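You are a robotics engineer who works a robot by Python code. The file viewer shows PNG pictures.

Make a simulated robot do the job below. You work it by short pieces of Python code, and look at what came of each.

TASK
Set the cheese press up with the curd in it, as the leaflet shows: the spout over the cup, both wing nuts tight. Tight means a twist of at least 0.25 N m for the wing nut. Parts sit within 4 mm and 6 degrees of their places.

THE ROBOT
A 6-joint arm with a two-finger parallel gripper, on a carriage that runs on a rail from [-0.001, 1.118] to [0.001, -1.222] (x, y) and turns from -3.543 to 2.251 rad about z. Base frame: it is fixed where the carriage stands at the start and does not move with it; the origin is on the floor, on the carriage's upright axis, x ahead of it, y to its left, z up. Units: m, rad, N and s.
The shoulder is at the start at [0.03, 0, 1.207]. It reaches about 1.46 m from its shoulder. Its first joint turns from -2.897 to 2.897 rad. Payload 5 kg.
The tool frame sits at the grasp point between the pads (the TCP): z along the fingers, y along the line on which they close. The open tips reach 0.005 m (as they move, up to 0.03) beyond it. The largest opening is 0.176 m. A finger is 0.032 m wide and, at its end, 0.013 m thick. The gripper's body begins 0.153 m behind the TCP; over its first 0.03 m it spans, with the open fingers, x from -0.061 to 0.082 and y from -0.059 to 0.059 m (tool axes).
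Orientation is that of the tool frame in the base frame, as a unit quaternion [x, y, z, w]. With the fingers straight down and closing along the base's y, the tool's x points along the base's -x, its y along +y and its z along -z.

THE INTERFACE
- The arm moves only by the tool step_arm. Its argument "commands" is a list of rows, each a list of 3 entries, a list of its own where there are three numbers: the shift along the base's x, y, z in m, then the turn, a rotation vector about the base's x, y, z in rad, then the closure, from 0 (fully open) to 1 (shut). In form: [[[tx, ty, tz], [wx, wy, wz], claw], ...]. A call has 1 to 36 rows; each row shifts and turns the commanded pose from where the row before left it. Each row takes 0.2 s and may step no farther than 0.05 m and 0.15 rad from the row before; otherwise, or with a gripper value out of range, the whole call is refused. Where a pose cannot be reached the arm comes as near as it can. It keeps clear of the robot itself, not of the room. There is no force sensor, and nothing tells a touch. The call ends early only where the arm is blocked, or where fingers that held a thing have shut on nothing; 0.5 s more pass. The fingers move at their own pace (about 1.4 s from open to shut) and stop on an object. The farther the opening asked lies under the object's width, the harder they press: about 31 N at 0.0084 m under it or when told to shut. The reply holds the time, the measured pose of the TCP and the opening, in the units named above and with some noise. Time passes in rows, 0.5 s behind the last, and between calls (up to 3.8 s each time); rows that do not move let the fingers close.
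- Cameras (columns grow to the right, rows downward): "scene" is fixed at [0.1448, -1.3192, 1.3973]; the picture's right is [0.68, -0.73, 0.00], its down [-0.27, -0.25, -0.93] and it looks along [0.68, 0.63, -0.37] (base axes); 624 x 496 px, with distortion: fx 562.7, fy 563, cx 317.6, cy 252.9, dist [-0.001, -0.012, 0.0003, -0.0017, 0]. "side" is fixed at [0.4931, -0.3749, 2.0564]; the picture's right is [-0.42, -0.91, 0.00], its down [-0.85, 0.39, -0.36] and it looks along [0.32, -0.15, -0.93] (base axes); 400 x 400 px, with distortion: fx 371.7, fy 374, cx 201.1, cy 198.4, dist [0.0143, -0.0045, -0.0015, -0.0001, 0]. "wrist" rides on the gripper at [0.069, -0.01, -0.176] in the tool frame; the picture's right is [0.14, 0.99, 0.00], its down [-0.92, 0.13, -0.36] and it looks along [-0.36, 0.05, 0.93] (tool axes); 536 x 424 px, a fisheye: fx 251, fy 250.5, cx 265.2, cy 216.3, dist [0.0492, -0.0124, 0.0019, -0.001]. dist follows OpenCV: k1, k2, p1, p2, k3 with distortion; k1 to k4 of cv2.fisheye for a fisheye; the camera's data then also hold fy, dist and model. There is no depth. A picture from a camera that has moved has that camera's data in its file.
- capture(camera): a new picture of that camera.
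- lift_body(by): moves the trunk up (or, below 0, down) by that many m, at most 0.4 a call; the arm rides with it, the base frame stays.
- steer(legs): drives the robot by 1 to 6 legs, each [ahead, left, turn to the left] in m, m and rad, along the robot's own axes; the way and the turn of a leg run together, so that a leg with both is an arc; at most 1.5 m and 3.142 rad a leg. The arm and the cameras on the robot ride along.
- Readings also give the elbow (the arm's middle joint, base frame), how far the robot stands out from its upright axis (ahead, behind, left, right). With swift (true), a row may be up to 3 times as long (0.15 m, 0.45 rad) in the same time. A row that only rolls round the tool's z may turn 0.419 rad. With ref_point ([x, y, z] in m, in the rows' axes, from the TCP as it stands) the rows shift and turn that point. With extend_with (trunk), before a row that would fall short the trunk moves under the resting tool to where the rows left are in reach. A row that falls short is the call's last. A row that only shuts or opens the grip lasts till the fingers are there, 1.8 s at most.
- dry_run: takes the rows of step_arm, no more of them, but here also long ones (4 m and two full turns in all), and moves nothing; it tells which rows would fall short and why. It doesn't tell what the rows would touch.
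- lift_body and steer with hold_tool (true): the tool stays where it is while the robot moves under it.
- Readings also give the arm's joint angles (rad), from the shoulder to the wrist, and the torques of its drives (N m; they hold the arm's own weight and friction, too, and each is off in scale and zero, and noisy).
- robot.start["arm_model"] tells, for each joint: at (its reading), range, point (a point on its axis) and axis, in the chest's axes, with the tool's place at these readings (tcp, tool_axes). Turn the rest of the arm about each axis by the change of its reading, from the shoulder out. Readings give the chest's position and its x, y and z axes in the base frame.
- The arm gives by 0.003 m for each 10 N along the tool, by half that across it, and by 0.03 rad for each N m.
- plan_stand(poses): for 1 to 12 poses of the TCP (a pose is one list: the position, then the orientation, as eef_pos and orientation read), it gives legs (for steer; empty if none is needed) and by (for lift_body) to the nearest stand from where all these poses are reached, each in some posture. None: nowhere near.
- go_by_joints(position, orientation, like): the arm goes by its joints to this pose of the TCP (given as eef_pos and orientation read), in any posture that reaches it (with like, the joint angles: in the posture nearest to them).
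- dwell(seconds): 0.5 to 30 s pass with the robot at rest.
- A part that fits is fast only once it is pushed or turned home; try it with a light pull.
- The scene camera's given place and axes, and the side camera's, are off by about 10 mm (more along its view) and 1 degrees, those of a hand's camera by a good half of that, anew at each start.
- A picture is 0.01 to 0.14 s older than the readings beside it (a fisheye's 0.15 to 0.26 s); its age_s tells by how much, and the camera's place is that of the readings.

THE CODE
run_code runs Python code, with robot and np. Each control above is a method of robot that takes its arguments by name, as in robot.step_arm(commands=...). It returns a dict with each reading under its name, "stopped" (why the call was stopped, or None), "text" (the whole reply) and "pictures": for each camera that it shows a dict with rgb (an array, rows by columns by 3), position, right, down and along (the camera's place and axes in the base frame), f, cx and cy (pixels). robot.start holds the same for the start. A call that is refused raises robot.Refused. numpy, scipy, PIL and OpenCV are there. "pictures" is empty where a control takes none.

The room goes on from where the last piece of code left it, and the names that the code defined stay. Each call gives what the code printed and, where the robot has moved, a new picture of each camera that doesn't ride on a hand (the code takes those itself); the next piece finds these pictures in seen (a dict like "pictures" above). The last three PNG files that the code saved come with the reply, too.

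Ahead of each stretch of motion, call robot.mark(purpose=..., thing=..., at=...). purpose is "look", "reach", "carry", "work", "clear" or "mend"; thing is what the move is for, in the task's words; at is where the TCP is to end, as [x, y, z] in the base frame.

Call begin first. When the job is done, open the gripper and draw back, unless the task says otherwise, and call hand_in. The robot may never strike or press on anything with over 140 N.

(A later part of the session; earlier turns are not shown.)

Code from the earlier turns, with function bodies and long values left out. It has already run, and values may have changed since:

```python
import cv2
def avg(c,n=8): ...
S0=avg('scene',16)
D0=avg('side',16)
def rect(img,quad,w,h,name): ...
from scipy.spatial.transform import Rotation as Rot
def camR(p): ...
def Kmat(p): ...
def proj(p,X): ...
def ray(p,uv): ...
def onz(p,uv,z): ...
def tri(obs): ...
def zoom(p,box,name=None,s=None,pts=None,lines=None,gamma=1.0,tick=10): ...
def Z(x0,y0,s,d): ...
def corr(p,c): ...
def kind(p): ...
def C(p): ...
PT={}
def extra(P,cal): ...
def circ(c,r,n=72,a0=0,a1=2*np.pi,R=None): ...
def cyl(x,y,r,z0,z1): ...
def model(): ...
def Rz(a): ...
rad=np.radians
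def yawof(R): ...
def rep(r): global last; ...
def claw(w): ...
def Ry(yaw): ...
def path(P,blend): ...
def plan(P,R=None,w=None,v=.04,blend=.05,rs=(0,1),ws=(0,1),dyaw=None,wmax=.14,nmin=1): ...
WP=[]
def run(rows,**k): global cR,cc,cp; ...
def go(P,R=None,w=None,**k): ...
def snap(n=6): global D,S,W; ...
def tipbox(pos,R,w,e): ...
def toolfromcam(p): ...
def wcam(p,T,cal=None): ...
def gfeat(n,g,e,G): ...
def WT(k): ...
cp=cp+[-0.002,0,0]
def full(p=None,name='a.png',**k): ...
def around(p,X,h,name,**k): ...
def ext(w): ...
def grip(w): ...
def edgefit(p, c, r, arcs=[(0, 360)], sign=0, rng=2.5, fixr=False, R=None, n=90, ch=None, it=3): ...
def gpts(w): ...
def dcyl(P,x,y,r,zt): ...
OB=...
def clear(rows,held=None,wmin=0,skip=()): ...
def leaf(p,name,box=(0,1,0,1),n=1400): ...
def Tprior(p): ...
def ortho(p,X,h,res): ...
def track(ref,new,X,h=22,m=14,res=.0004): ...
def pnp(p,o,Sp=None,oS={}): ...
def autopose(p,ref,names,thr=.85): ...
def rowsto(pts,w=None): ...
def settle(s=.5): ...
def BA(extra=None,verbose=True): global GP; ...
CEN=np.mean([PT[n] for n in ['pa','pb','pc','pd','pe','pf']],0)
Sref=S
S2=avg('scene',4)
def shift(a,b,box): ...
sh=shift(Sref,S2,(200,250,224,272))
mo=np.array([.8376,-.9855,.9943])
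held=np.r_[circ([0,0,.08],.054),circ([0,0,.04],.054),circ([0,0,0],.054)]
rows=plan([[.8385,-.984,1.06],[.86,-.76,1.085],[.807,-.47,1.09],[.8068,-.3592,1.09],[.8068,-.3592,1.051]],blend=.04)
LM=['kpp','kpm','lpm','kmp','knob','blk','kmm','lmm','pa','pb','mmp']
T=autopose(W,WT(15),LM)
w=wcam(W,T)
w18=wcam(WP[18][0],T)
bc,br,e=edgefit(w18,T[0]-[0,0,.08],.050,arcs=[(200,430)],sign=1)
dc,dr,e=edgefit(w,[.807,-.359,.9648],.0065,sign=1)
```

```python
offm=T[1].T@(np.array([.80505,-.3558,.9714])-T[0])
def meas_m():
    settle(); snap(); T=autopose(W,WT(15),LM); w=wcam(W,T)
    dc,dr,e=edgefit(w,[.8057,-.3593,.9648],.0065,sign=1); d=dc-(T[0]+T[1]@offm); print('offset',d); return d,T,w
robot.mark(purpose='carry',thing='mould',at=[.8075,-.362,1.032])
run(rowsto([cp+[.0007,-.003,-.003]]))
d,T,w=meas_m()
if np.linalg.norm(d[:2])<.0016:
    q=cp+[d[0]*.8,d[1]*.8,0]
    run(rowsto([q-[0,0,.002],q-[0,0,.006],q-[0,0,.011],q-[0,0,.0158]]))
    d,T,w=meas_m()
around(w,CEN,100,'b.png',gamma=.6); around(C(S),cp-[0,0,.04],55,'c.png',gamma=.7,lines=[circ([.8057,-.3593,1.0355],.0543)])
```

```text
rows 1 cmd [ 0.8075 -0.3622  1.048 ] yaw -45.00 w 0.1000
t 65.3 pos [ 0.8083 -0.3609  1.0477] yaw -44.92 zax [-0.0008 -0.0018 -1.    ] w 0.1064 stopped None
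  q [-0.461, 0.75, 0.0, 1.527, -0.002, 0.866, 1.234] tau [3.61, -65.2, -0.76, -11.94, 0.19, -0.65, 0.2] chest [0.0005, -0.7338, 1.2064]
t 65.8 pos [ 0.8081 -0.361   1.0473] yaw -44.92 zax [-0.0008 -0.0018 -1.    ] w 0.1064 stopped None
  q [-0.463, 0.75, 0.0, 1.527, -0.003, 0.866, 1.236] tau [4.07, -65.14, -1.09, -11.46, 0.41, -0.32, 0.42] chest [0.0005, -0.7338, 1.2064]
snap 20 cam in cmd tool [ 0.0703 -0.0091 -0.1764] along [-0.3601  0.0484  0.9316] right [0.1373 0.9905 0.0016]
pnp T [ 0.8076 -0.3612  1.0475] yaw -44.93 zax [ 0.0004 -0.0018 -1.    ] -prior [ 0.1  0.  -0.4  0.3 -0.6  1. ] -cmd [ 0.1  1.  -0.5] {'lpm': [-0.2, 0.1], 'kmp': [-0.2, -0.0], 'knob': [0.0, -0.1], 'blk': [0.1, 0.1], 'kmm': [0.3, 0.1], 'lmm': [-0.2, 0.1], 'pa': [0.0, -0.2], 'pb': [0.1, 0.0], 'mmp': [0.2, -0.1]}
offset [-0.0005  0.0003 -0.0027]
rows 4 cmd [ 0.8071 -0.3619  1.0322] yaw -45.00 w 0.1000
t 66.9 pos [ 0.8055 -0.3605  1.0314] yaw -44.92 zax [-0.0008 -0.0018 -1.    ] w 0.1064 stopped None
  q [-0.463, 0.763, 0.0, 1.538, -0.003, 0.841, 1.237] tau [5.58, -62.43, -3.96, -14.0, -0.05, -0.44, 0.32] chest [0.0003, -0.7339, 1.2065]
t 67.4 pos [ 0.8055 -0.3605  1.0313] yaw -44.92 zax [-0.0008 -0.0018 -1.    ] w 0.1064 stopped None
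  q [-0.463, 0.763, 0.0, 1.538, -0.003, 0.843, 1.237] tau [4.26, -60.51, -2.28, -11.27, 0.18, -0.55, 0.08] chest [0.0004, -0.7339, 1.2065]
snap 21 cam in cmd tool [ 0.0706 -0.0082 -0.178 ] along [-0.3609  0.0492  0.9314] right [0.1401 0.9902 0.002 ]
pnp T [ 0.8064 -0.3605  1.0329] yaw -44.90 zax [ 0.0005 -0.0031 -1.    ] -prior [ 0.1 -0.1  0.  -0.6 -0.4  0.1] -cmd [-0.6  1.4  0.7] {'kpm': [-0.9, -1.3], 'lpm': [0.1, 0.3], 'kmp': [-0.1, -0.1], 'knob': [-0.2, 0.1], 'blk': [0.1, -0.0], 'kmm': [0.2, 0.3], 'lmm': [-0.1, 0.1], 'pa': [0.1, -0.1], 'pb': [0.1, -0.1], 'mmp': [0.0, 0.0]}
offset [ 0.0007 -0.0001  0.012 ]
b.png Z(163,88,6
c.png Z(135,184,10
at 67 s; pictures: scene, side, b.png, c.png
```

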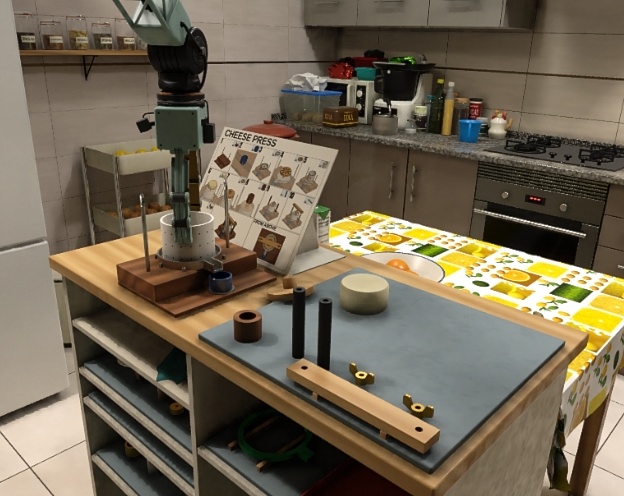

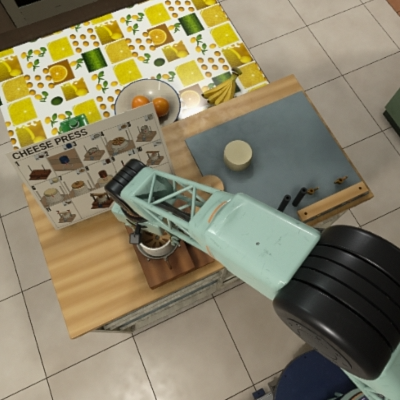

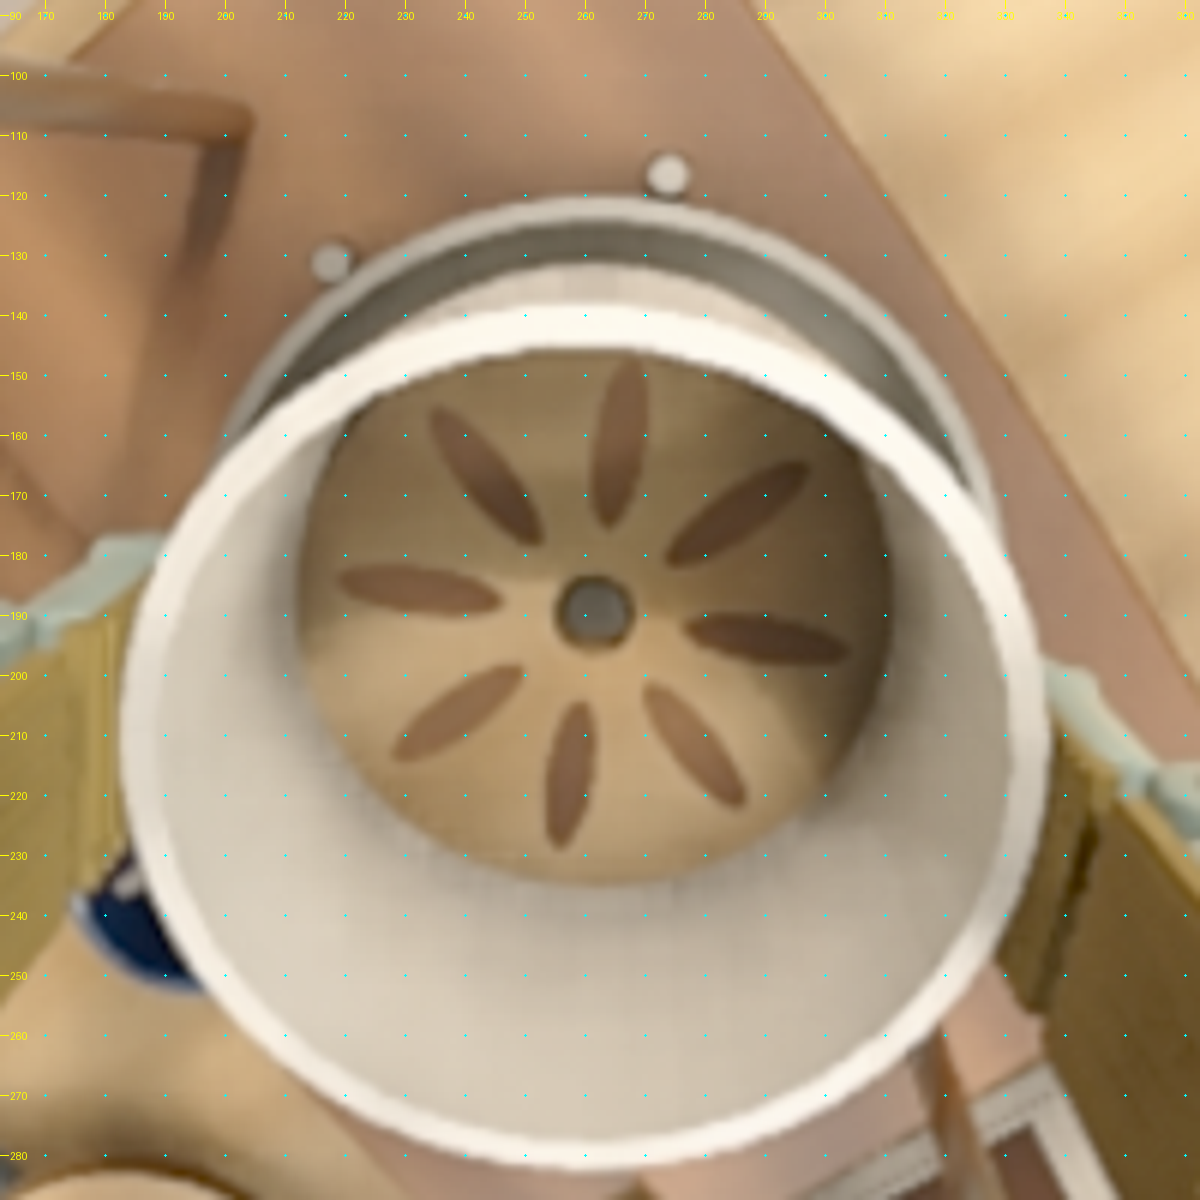

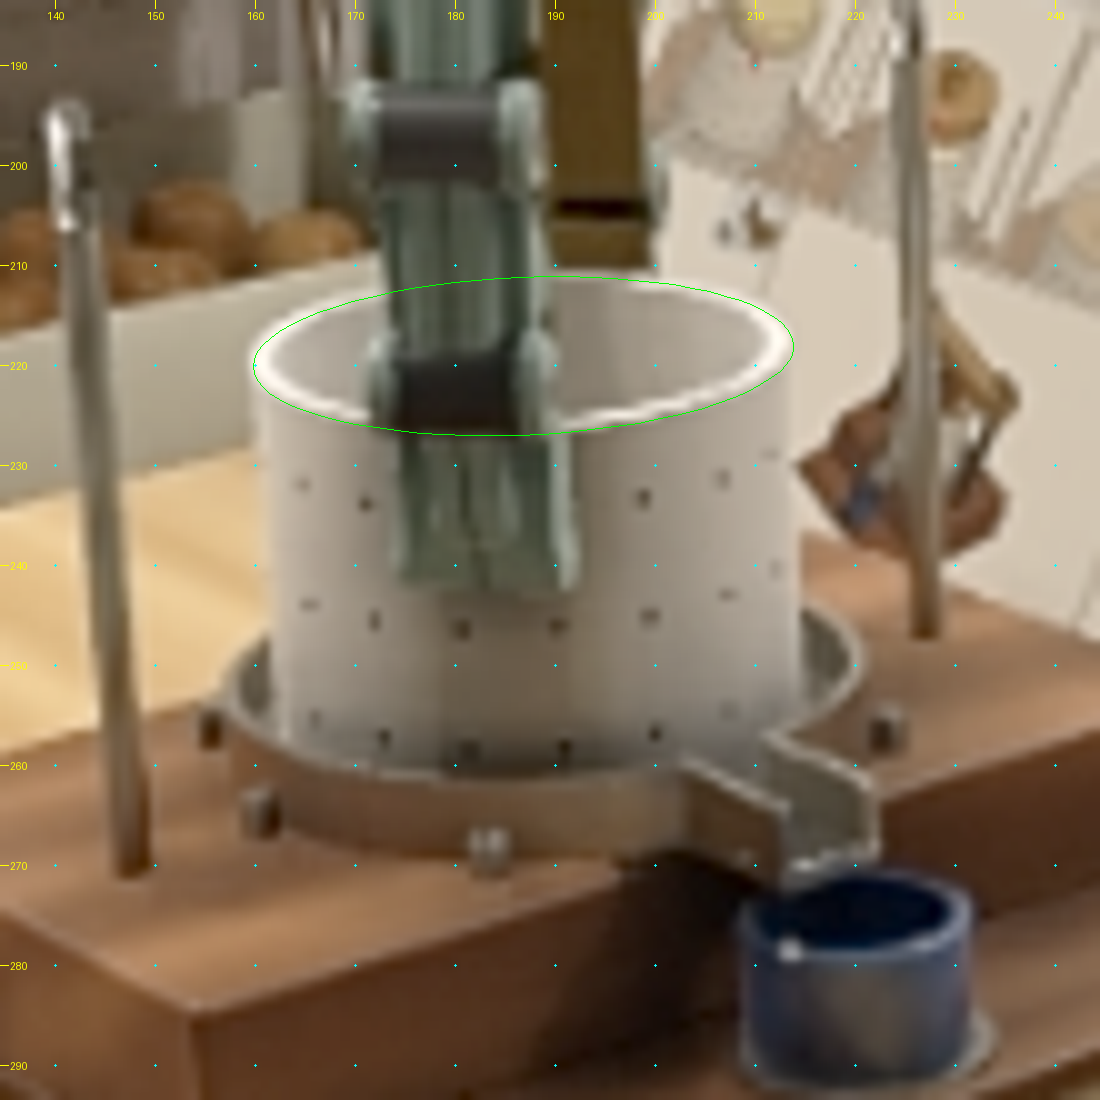

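```python
for z in (.955,.957,.959):
    print(z)
    for p in (WT(1),WT(12),WT(15),WT(0),C(S0),C(D0)): print('  ',edgefit(p,[*PT['curd'][:2],z],.046,sign=-1,ch=[1,1,0]))
around(WT(12),PT['curd']-[0,0,.02],60,'a.png',lines=cyl(*PT['curd'][:2],.047,.911,.957))
# follower: fit tilted disc
def folfit():
    vs=[WT(3),WT(7),WT(15),C(D0),wcam(WP[21][0],T)]
    out=[]
    for tl in (5,6,7,8,9,10):
        R=Rot.from_rotvec([-rad(tl),0,0]).as_matrix()
        for z in (.922,.924,.926):
            cs=np.array([np.r_[edgefit(p,[.8945,-.571,z],.0485,sign=-1,R=R,ch=[1,1,0],rng=3)[:2]] for p in vs]); out.append((cs[:,:2].std(0).sum()+cs[:,3].std(),tl,z,cs.mean(0)))
    for o in sorted(out,key=lambda o:o[0])[:5]: print(o)
folfit()
Rf=Rot.from_rotvec([-rad(8),0,0]).as_matrix(); fc=np.array([.8945,-.571,.924])
L=[circ(fc,.0485,R=Rf),circ(fc+Rf@[0,0,-.014],.0485,R=Rf),circ(fc,.013,R=Rf),circ(fc+Rf@[0,0,.021],.013,R=Rf)]
around(C(S0),fc,35,'b.png',lines=L); around(WT(3),fc,62,'c.png',lines=L)
```

```text
0.955
   (array([ 0.9627, -0.707 ,  0.955 ]), np.float64(0.04510539992686782), np.float64(0.09304168288334184))
   (array([ 0.9631, -0.7063,  0.955 ]), np.float64(0.04520221362811102), np.float64(0.08587394465281777))
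   (array([ 0.9618, -0.7149,  0.955 ]), np.float64(0.044865426238745086), np.float64(0.0728098574328859))
   (array([ 0.9628, -0.7081,  0.955 ]), np.float64(0.04501067875967437), np.float64(0.08022863650109552))
   (array([ 0.9633, -0.7053,  0.955 ]), np.float64(0.04453267391627377), np.float64(0.07425566175263078))
   (array([ 0.9601, -0.7098,  0.955 ]), np.float64(0.045152807531771935), np.float64(0.08731380436783553))
0.957
   (array([ 0.9608, -0.7078,  0.957 ]), np.float64(0.044700302422610555), np.float64(0.0914235637227709))
   (array([ 0.9609, -0.7077,  0.957 ]), np.float64(0.04468353562606795), np.float64(0.08979393428155384))
   (array([ 0.9598, -0.7111,  0.957 ]), np.float64(0.044434907492264426), np.float64(0.06565666741806825))
   (array([ 0.9609, -0.7085,  0.957 ]), np.float64(0.044748184852760525), np.float64(0.07871942524379039))
   (array([ 0.9597, -0.7081,  0.957 ]), np.float64(0.044323257359164224), np.float64(0.06772989559577842))
   (array([ 0.9592, -0.7092,  0.957 ]), np.float64(0.04507560529544413), np.float64(0.08799509668836687))
0.959
   (array([ 0.959 , -0.7085,  0.959 ]), np.float64(0.044307643221048805), np.float64(0.09448890797887498))
   (array([ 0.9587, -0.709 ,  0.959 ]), np.float64(0.044163196643124465), np.float64(0.07677146835532511))
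   (array([ 0.9579, -0.7073,  0.959 ]), np.float64(0.044013299431858874), np.float64(0.07200477810689566))
   (array([ 0.959 , -0.7089,  0.959 ]), np.float64(0.04450669823751418), np.float64(0.08434412508324872))
   (array([ 0.956 , -0.7108,  0.959 ]), np.float64(0.04411442620164987), np.float64(0.08091684983090498))
   (array([ 0.9584, -0.7086,  0.959 ]), np.float64(0.04499917582536129), np.float64(0.08731590826111926))
a.png Z(404,163,10
(np.float64(0.0011349291684817076), 10, 0.922, array([ 0.8949, -0.5732,  0.922 ,  0.0491]))
(np.float64(0.00198066076690579), 9, 0.922, array([ 0.8947, -0.5726,  0.922 ,  0.049 ]))
(np.float64(0.0026896766463988405), 8, 0.922, array([ 0.8947, -0.5721,  0.922 ,  0.0489]))
(np.float64(0.003126671863967869), 10, 0.926, array([ 0.8944, -0.5715,  0.926 ,  0.0496]))
(np.float64(0.0034045373391173063), 7, 0.922, array([ 0.8944, -0.5715,  0.922 ,  0.0487]))
b.png Z(254,251,17
c.png Z(111,2,9
at 67 s; pictures: a.png, b.png, c.png
```

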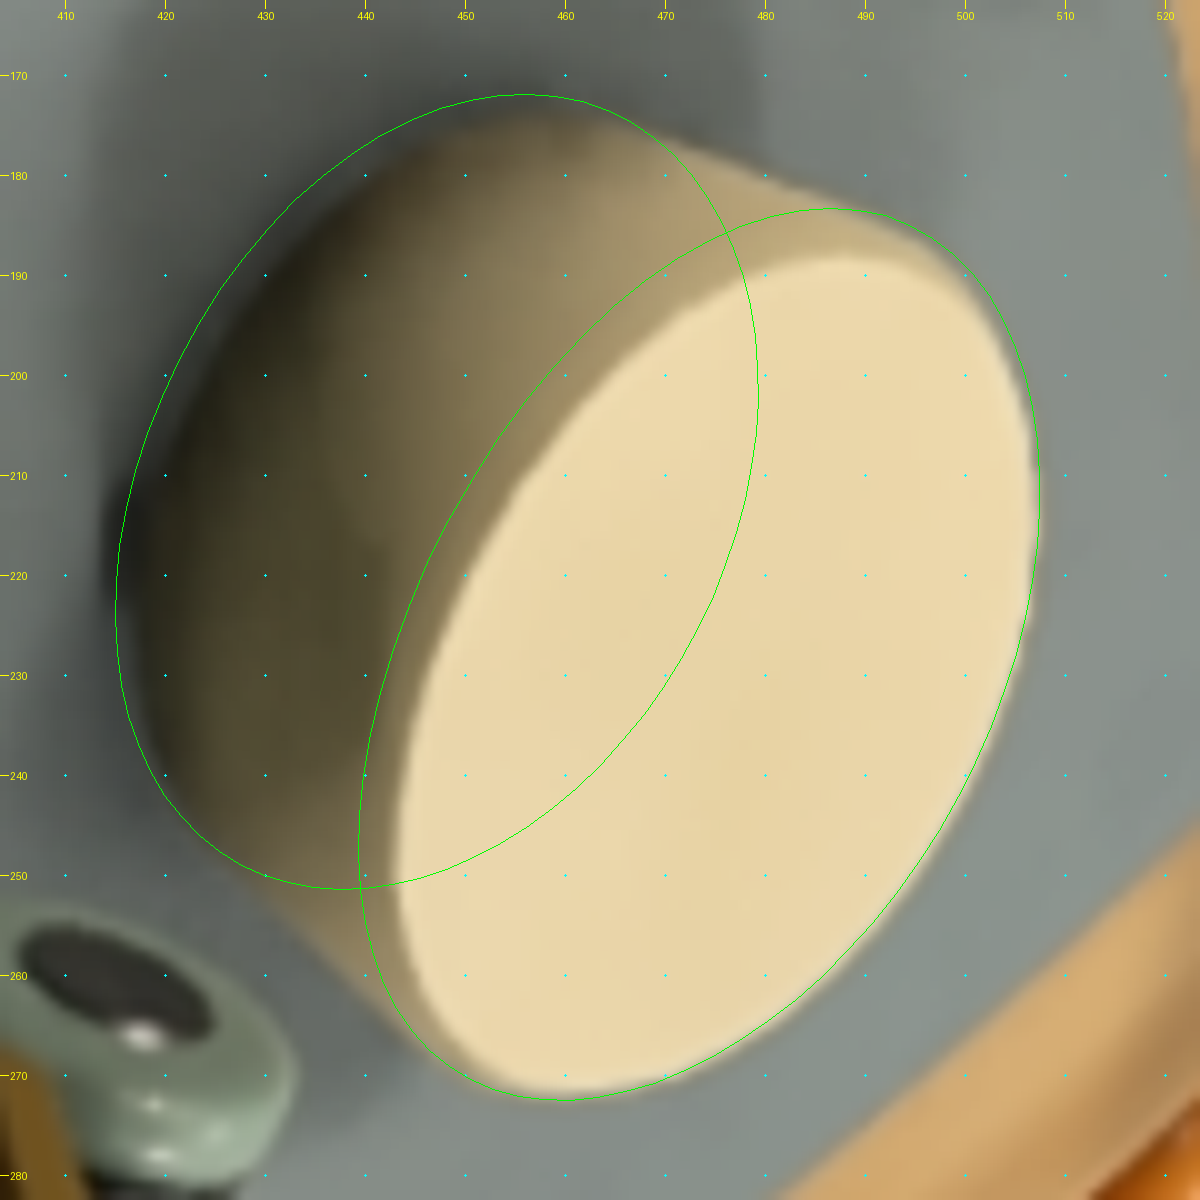

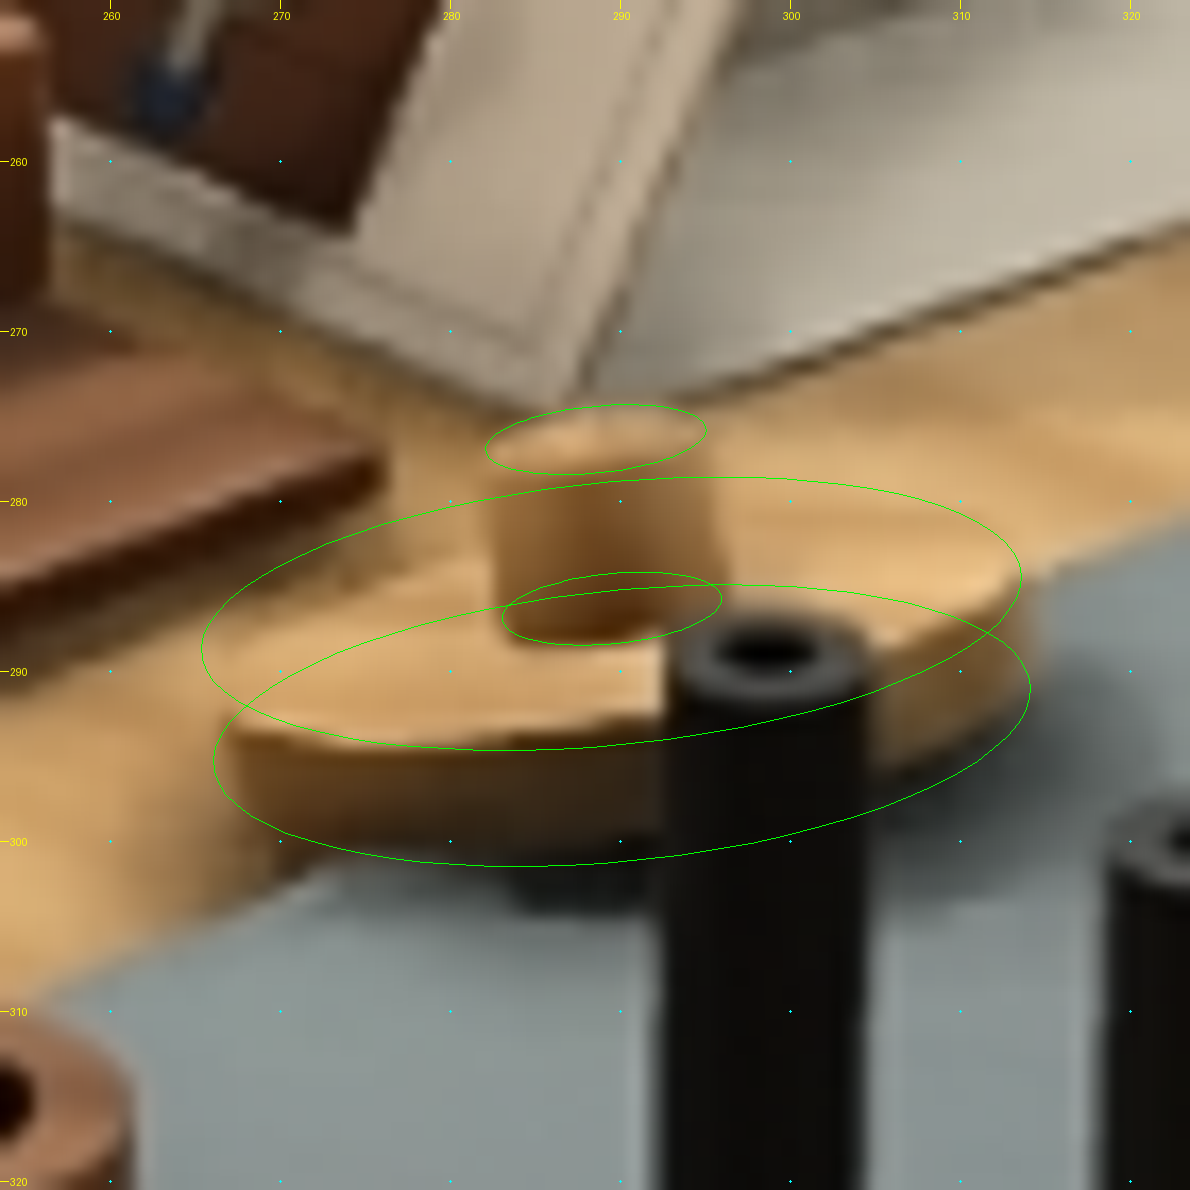

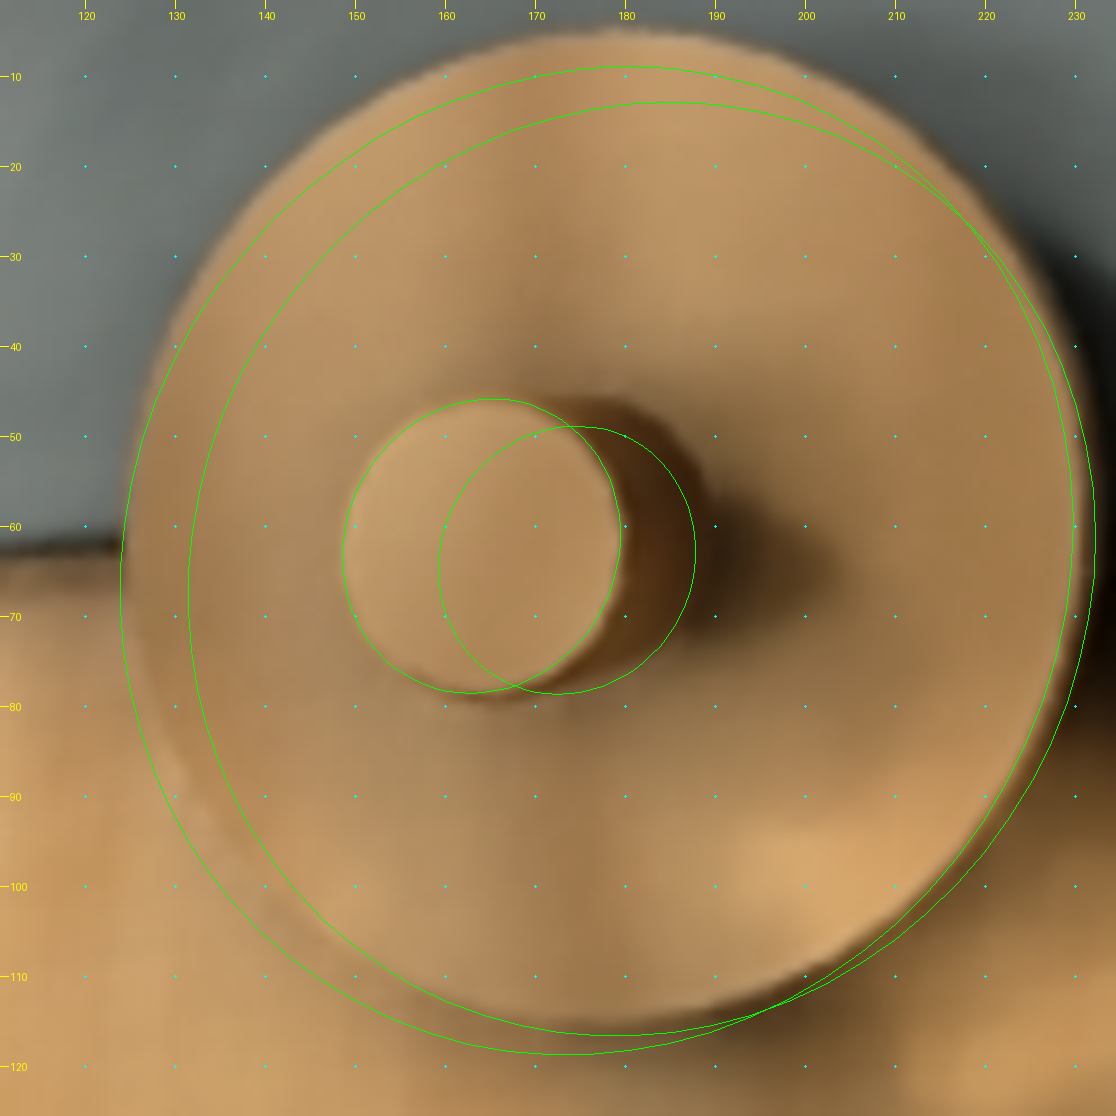

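```python
MC=np.array([.8055,-.3593,1.036]); OB['mould']=(*MC[:2],.0545,MC[2])
cu=np.array([.9588,-.7087,.9585]); OB['curd']=(*cu[:2],.0475,cu[2])
robot.mark(purpose='clear',thing='mould',at=cp.tolist())
run(grip(.122))
rows=plan([[.8071,-.362,1.105],[.83,-.47,1.10],[cu[0],cu[1],1.05],[cu[0],cu[1],0.974]],w=.112,ws=(.3,.7),blend=.035)
assert clear(rows)>.003
robot.mark(purpose='reach',thing='curd',at=[cu[0],cu[1],.974])
run(rows+grip(0.0885))
snap(); around(C(W),cp,100,'a.png',gamma=.8); around(C(S),cp,50,'b.png',gamma=.7)
```

```text
rows 1 cmd [ 0.8071 -0.3619  1.0322] yaw -45.00 w 0.1220
t 67.9 pos [ 0.8068 -0.3601  1.0321] yaw -44.92 zax [-0.0008 -0.0018 -1.    ] w 0.122 stopped None
  q [-0.463, 0.764, 0.0, 1.539, -0.003, 0.841, 1.237] tau [3.94, -63.71, -1.45, -12.56, 0.07, -0.61, 0.21] chest [0.0005, -0.7339, 1.2064]
clearance {'rF': (12, 3), 'curd': (8, 14), 'tray': (48, 0), 'mould': (6, 1)} rows 15
rows 16 cmd [ 0.9588 -0.7087  0.974 ] yaw -45.00 w 0.0885
t 72.0 pos [ 0.9584 -0.7059  0.974 ] yaw -44.92 zax [-0.0026 -0.0011 -1.    ] w 0.0937 stopped None
  q [-0.044, 0.904, 0.0, 1.358, -0.003, 0.881, 0.817] tau [1.66, -70.35, -2.82, -13.86, 0.71, -0.92, 0.13] chest [0.0004, -0.7339, 1.2064]
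snap 22 cam in cmd tool [ 0.0714 -0.0082 -0.1772] along [-0.3574  0.0465  0.9328] right [0.1404 0.9901 0.0044]
a.png Z(158,121,6
b.png Z(315,224,12
at 72 s; pictures: scene, side, a.png, b.png
```

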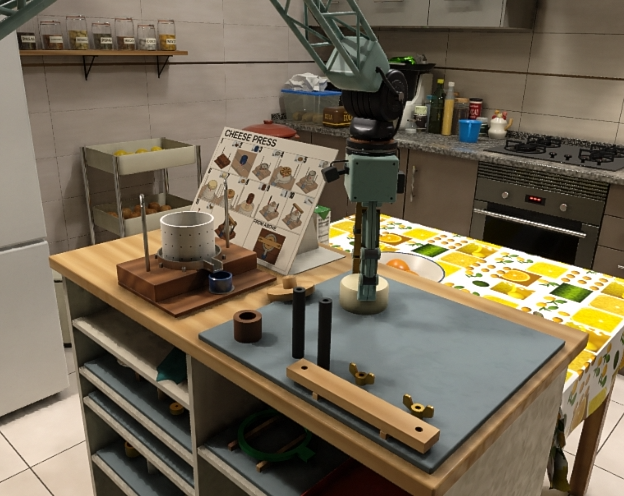

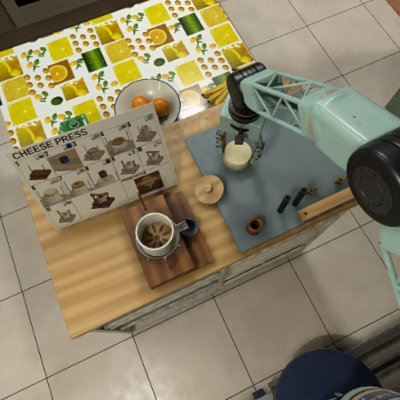

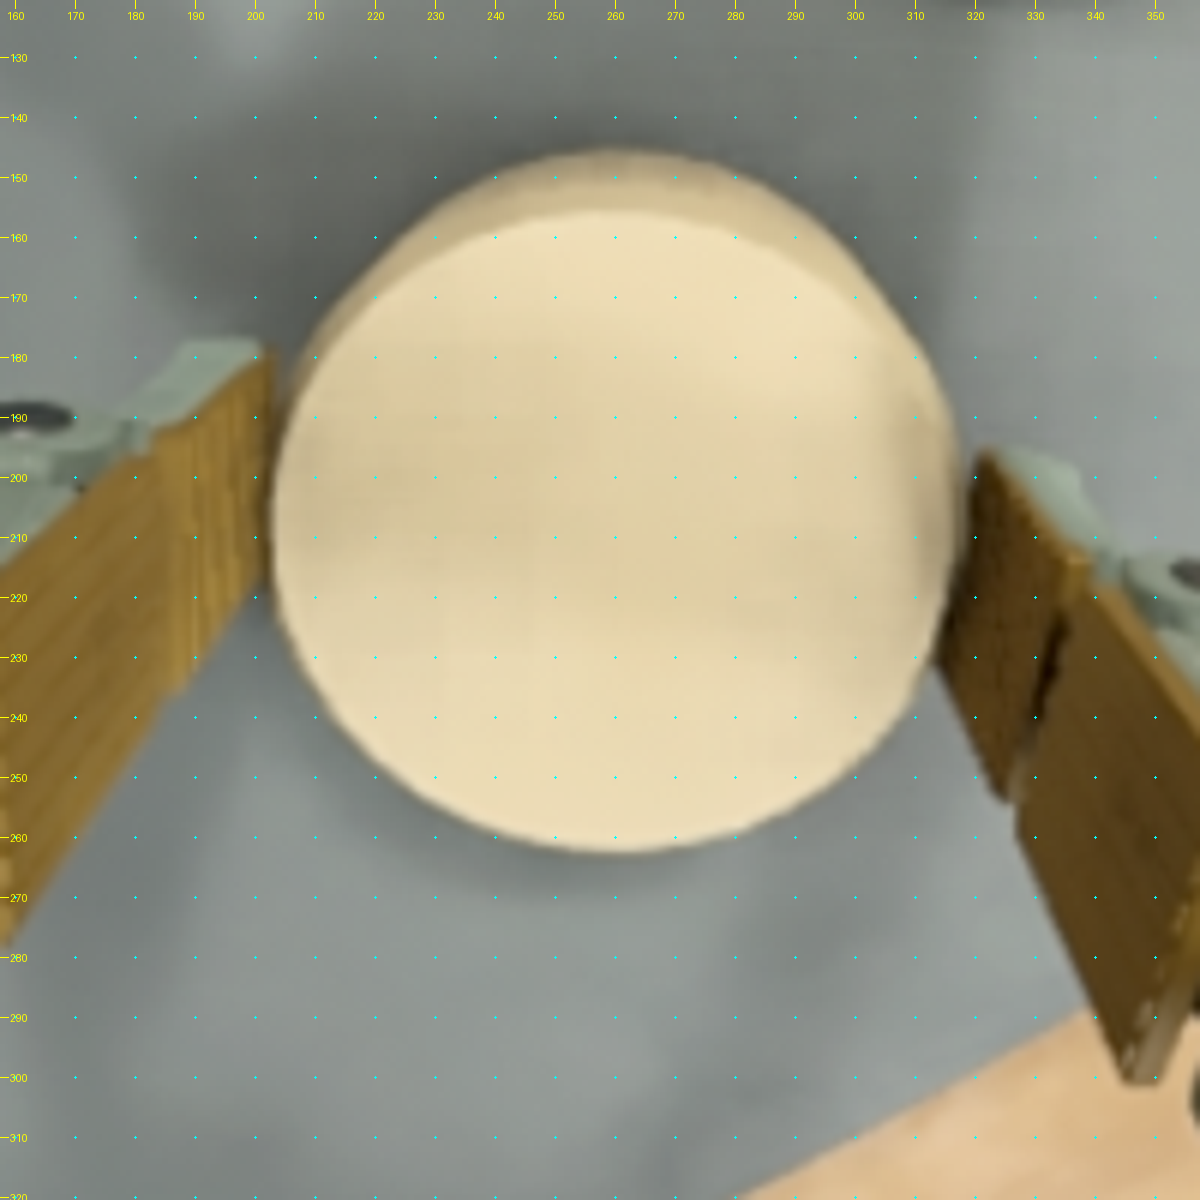

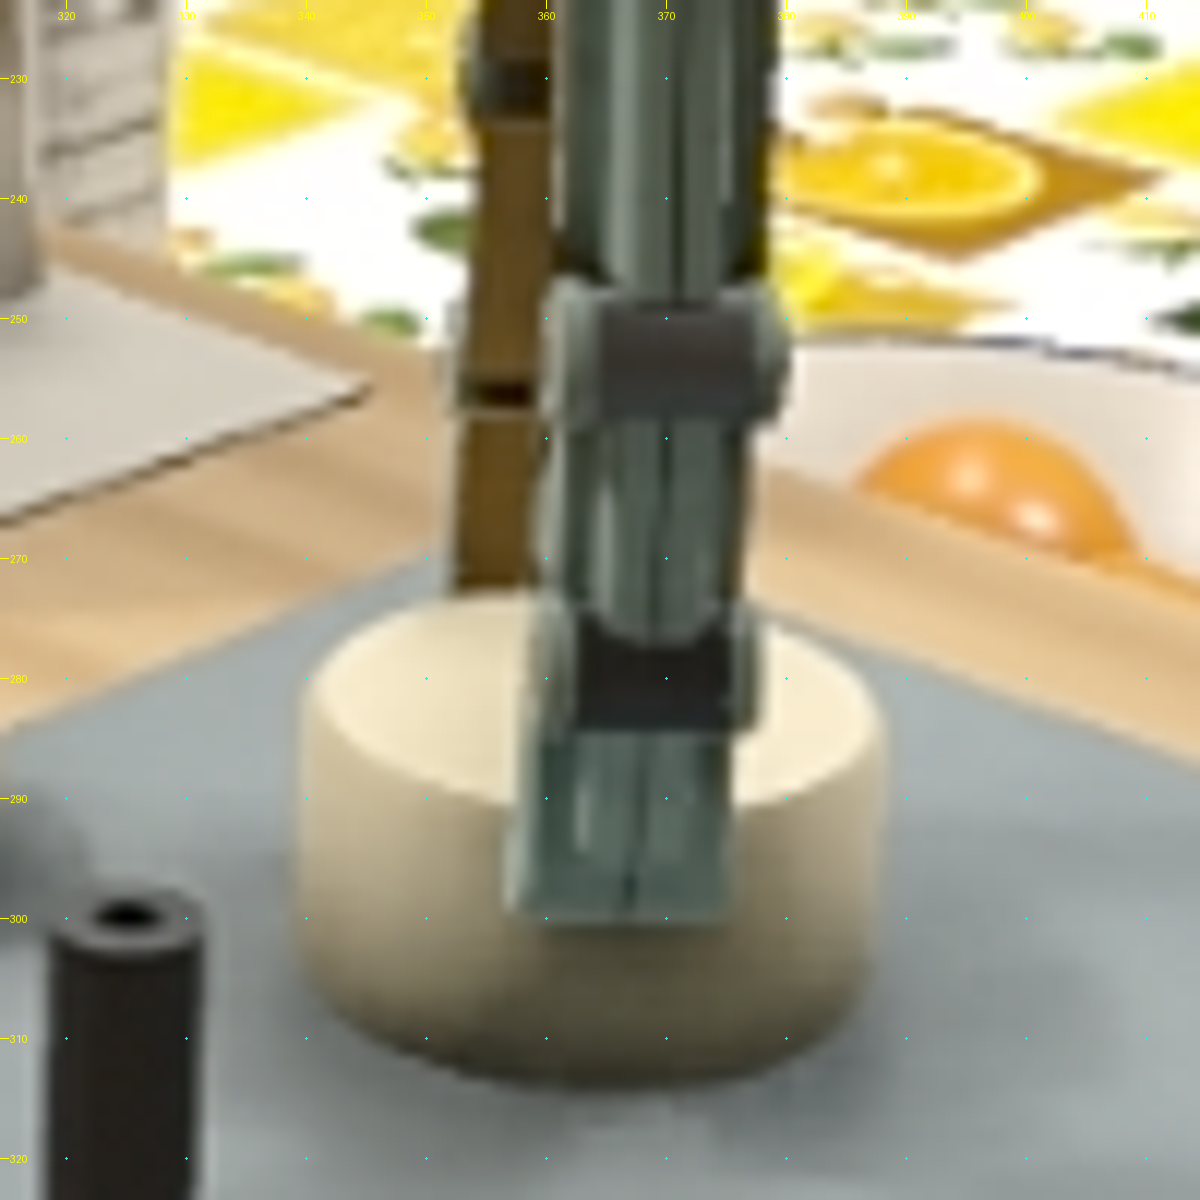

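```python
OB.pop('curd')
held=np.r_[circ([0,0,.063],.0475),circ([0,0,.03],.0475)]
rows=plan([[cu[0],cu[1],1.04],[.815,-.49,1.13],[.805,-.359,1.135],[.805,-.359,1.105]],blend=.035,v=.035)
assert clear(rows,held,.094)>.004
robot.mark(purpose='carry',thing='curd',at=[.805,-.359,1.065])
run(rows); settle(); snap()
T=autopose(W,wcam(WP[21][0],T),LM); w=wcam(W,T)
cc_,cr,e=edgefit(w,T[0]-[0,0,.0155],.0443,sign=-1,ch=[1,1,-1]); print('curd',cc_,cr,e)
mc,mr,e=edgefit(w,MC,.0545,arcs=[(90,180)],sign=-1,fixr=True); print('mould',mc,mr,e)
full(w,pts=[PT[n] for n in LM+['rNt','rFt']]); around(w,MC,90,'b.png',gamma=.8,lines=[circ(cc_,cr),circ(MC,.0545),circ(cc_-[0,0,.043],.0475)]); around(C(S),cp-[0,0,.04],55,'c.png',gamma=.7,lines=cyl(*cc_[:2],.0475,cc_[2]-.043,cc_[2]-.004)+[circ(MC,.0545)])
```

```text
clearance {'rN': (46, 15), 'rF': (38, 13), 'fol': (47, 3), 'mould': (6, 15)} rows 16
rows 16 cmd [ 0.805 -0.359  1.105] yaw -45.00 w 0.0885
t 75.7 pos [ 0.8059 -0.3589  1.1037] yaw -44.92 zax [-0.0018  0.0008 -1.    ] w 0.0937 stopped None
  q [-0.464, 0.702, 0.0, 1.489, 0.0, 0.953, 1.234] tau [3.57, -62.77, -2.71, -13.58, 0.1, -0.73, 0.42] chest [0.0005, -0.7339, 1.2064]
t 76.2 pos [ 0.8061 -0.3587  1.1038] yaw -44.92 zax [-0.0045 -0.0003 -1.    ] w 0.0937 stopped None
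  q [-0.464, 0.702, 0.0, 1.487, 0.0, 0.955, 1.236] tau [5.29, -63.64, -0.58, -15.29, 0.26, -0.71, 0.43] chest [0.0006, -0.7338, 1.2064]
snap 23 cam in cmd tool [ 0.0677 -0.0078 -0.1755] along [-0.3584  0.0477  0.9323] right [0.141  0.9901 0.0036]
pnp T [ 0.8064 -0.3585  1.1044] yaw -44.87 zax [-0.0026 -0.0013 -1.    ] -prior [-0.1  0.4  0.2  0.2 -0.7  0.1] -cmd [ 1.4  0.5 -0.6] {'lpm': [0.2, 0.3], 'kmp': [-0.1, -0.0], 'knob': [-0.2, -0.1], 'blk': [0.0, 0.1], 'kmm': [0.2, -0.1], 'lmm': [-0.1, 0.1], 'pa': [0.2, -0.0], 'pb': [-0.3, -0.1], 'mmp': [0.1, -0.1]}
curd [ 0.8082 -0.36    1.0889] 0.04402076790669619 0.08212757894400731
mould [ 0.8056 -0.3597  1.036 ] 0.05449999983964842 0.04283555509017341
b.png Z(170,101,6
c.png Z(131,150,10
at 76 s; pictures: scene, side, a.png, b.png, c.png
```

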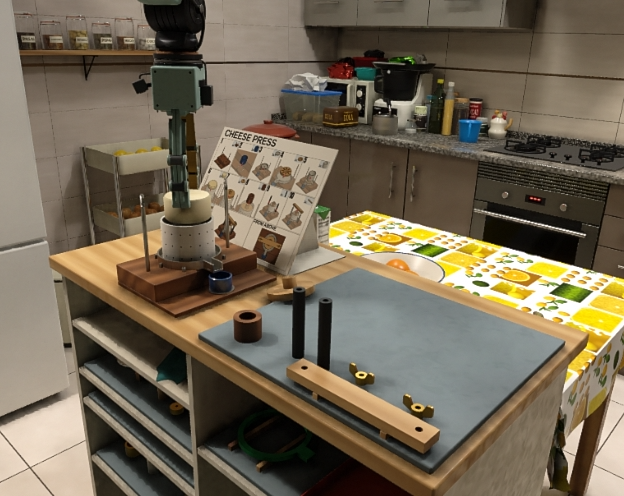

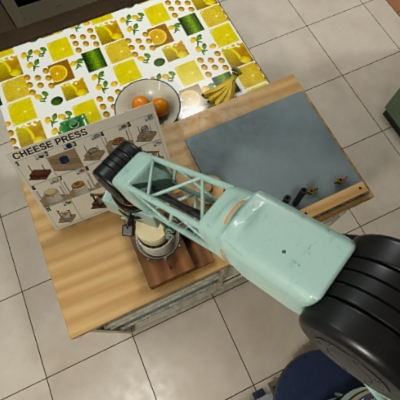

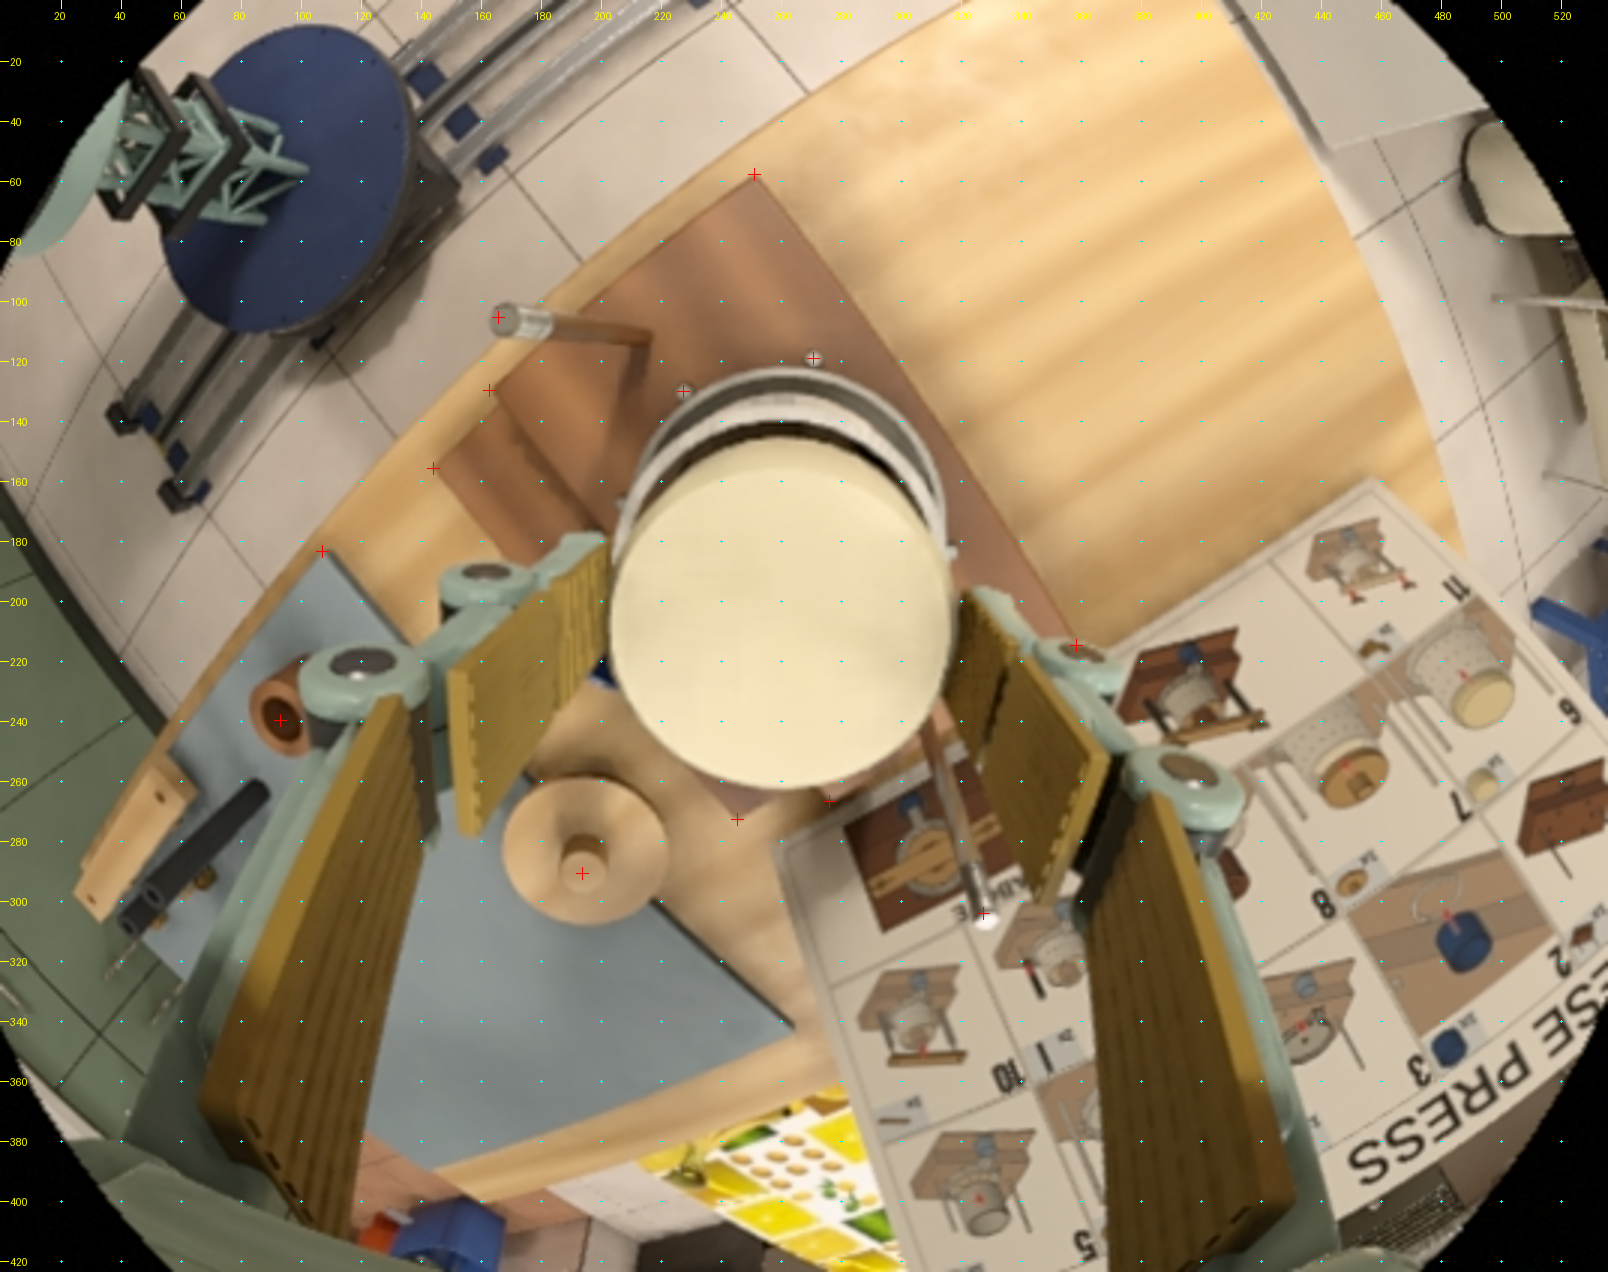

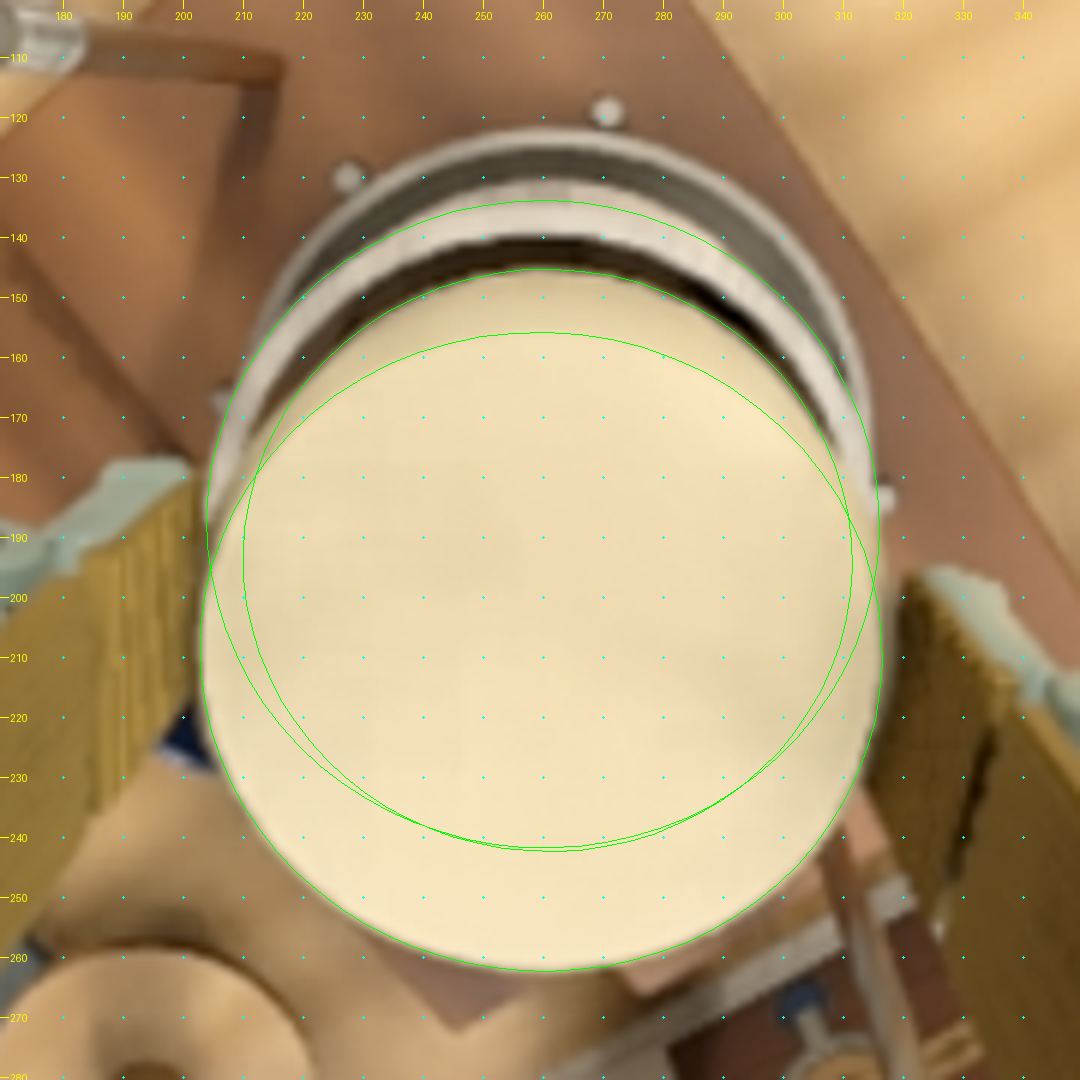

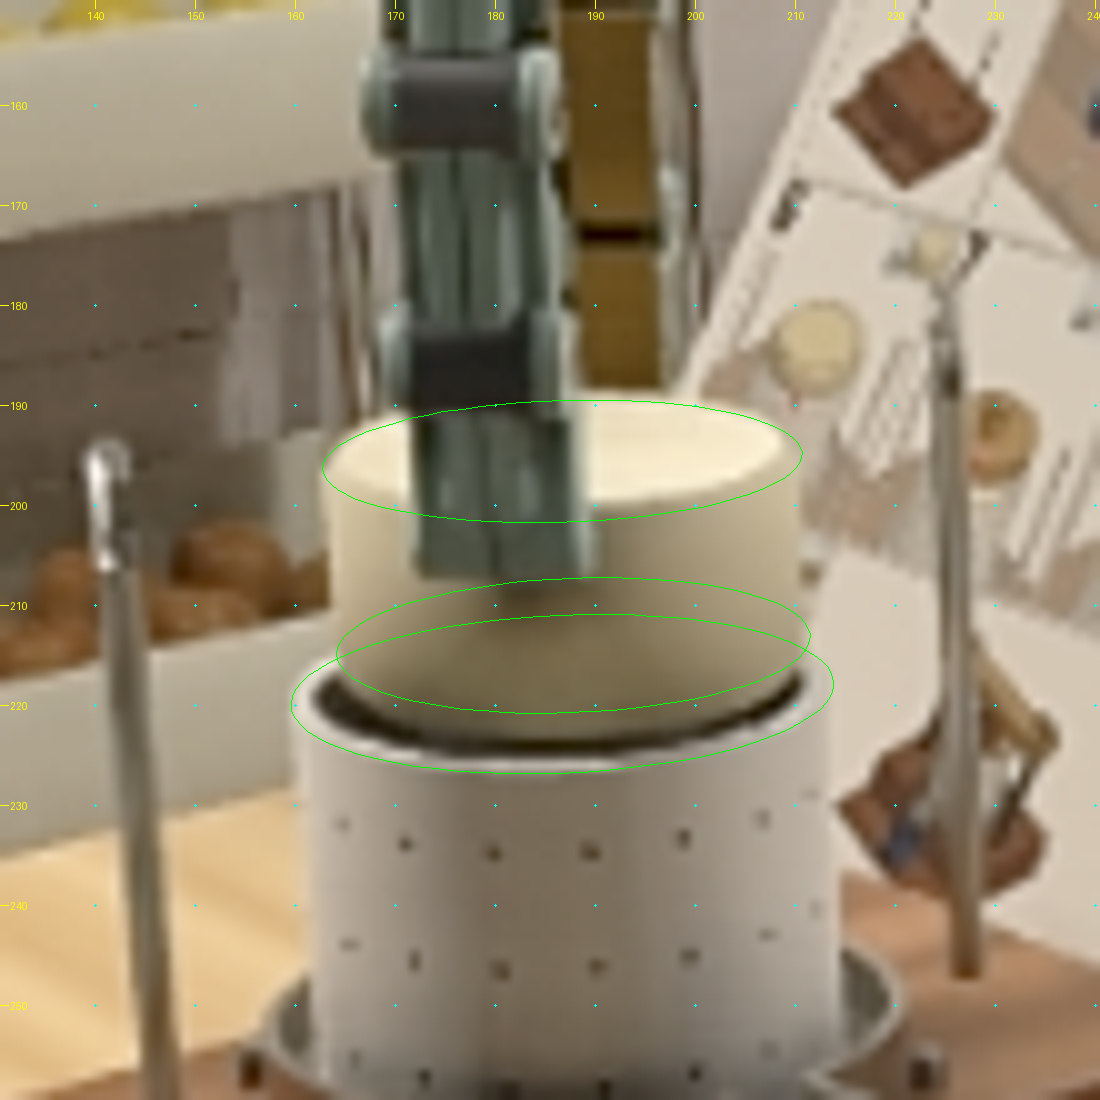

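```python
T23=T; W23=w
q=cp+[-.0024,.0005,0]
robot.mark(purpose='carry',thing='curd',at=[q[0],q[1],1.0655])
run(rowsto([[*q[:2],1.103],[*q[:2],1.098],[*q[:2],1.09],[*q[:2],1.08],[*q[:2],1.071],[*q[:2],1.0655]]))
snap(); around(C(W),MC,90,'b.png',gamma=.8); around(C(S),MC,55,'c.png',gamma=.7,lines=[circ(MC,.0545)])
vs=[WT(3),WT(7),WT(15),C(D0),W23]
out=[]
for tl in (10,11,12,13,14,15,16):
    R=Rot.from_rotvec([-rad(tl),0,0]).as_matrix()
    for z in (.920,.921,.922,.923):
        cs=np.array([np.r_[edgefit(p,[.8945,-.573,z],.0485,sign=-1,R=R,ch=[1,1,0],rng=3)] for p in vs]); out.append((cs[:,:2].std(0).sum()+cs[:,3].std(),tl,z,cs.mean(0)))
for o in sorted(out,key=lambda o:o[0])[:8]: print(o)
```

```text
rows 6 cmd [ 0.8026 -0.3585  1.0655] yaw -45.00 w 0.0885
t 77.8 pos [ 0.8025 -0.3561  1.0665] yaw -44.82 zax [ 0.  0. -1.] w 0.0937 stopped None
  q [-0.468, 0.731, 0.0, 1.522, 0.0, 0.888, 1.239] tau [4.22, -62.76, -3.18, -13.17, 0.38, -0.75, -0.08] chest [0.0005, -0.7339, 1.2065]
snap 24 cam in cmd tool [ 0.0704 -0.007  -0.1768] along [-0.3577  0.0486  0.9325] right [0.1388 0.9903 0.0015]
b.png Z(168,119,6
c.png Z(132,164,10
(np.float64(0.00079342458093861), 16, 0.923, array([ 0.8944, -0.5735,  0.923 ,  0.0486,  0.072 ]))
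(np.float64(0.0008402600407081706), 15, 0.923, array([ 0.8945, -0.5735,  0.923 ,  0.0488,  0.0614]))
(np.float64(0.000972231546286648), 14, 0.923, array([ 0.8946, -0.5736,  0.923 ,  0.0489,  0.0953]))
(np.float64(0.0011882919897103338), 13, 0.923, array([ 0.8948, -0.5737,  0.923 ,  0.0491,  0.1642]))
(np.float64(0.0011937378333471138), 16, 0.922, array([ 0.8949, -0.5742,  0.922 ,  0.0487,  0.0731]))
(np.float64(0.001210028046058921), 10, 0.921, array([ 0.8954, -0.5741,  0.921 ,  0.0494,  0.2188]))
(np.float64(0.0012748659513285166), 15, 0.922, array([ 0.895 , -0.5742,  0.922 ,  0.0489,  0.063 ]))
(np.float64(0.0013904627742997626), 12, 0.923, array([ 0.8949, -0.5737,  0.923 ,  0.0494,  0.2288]))
at 78 s; pictures: scene, side, b.png, c.png
```

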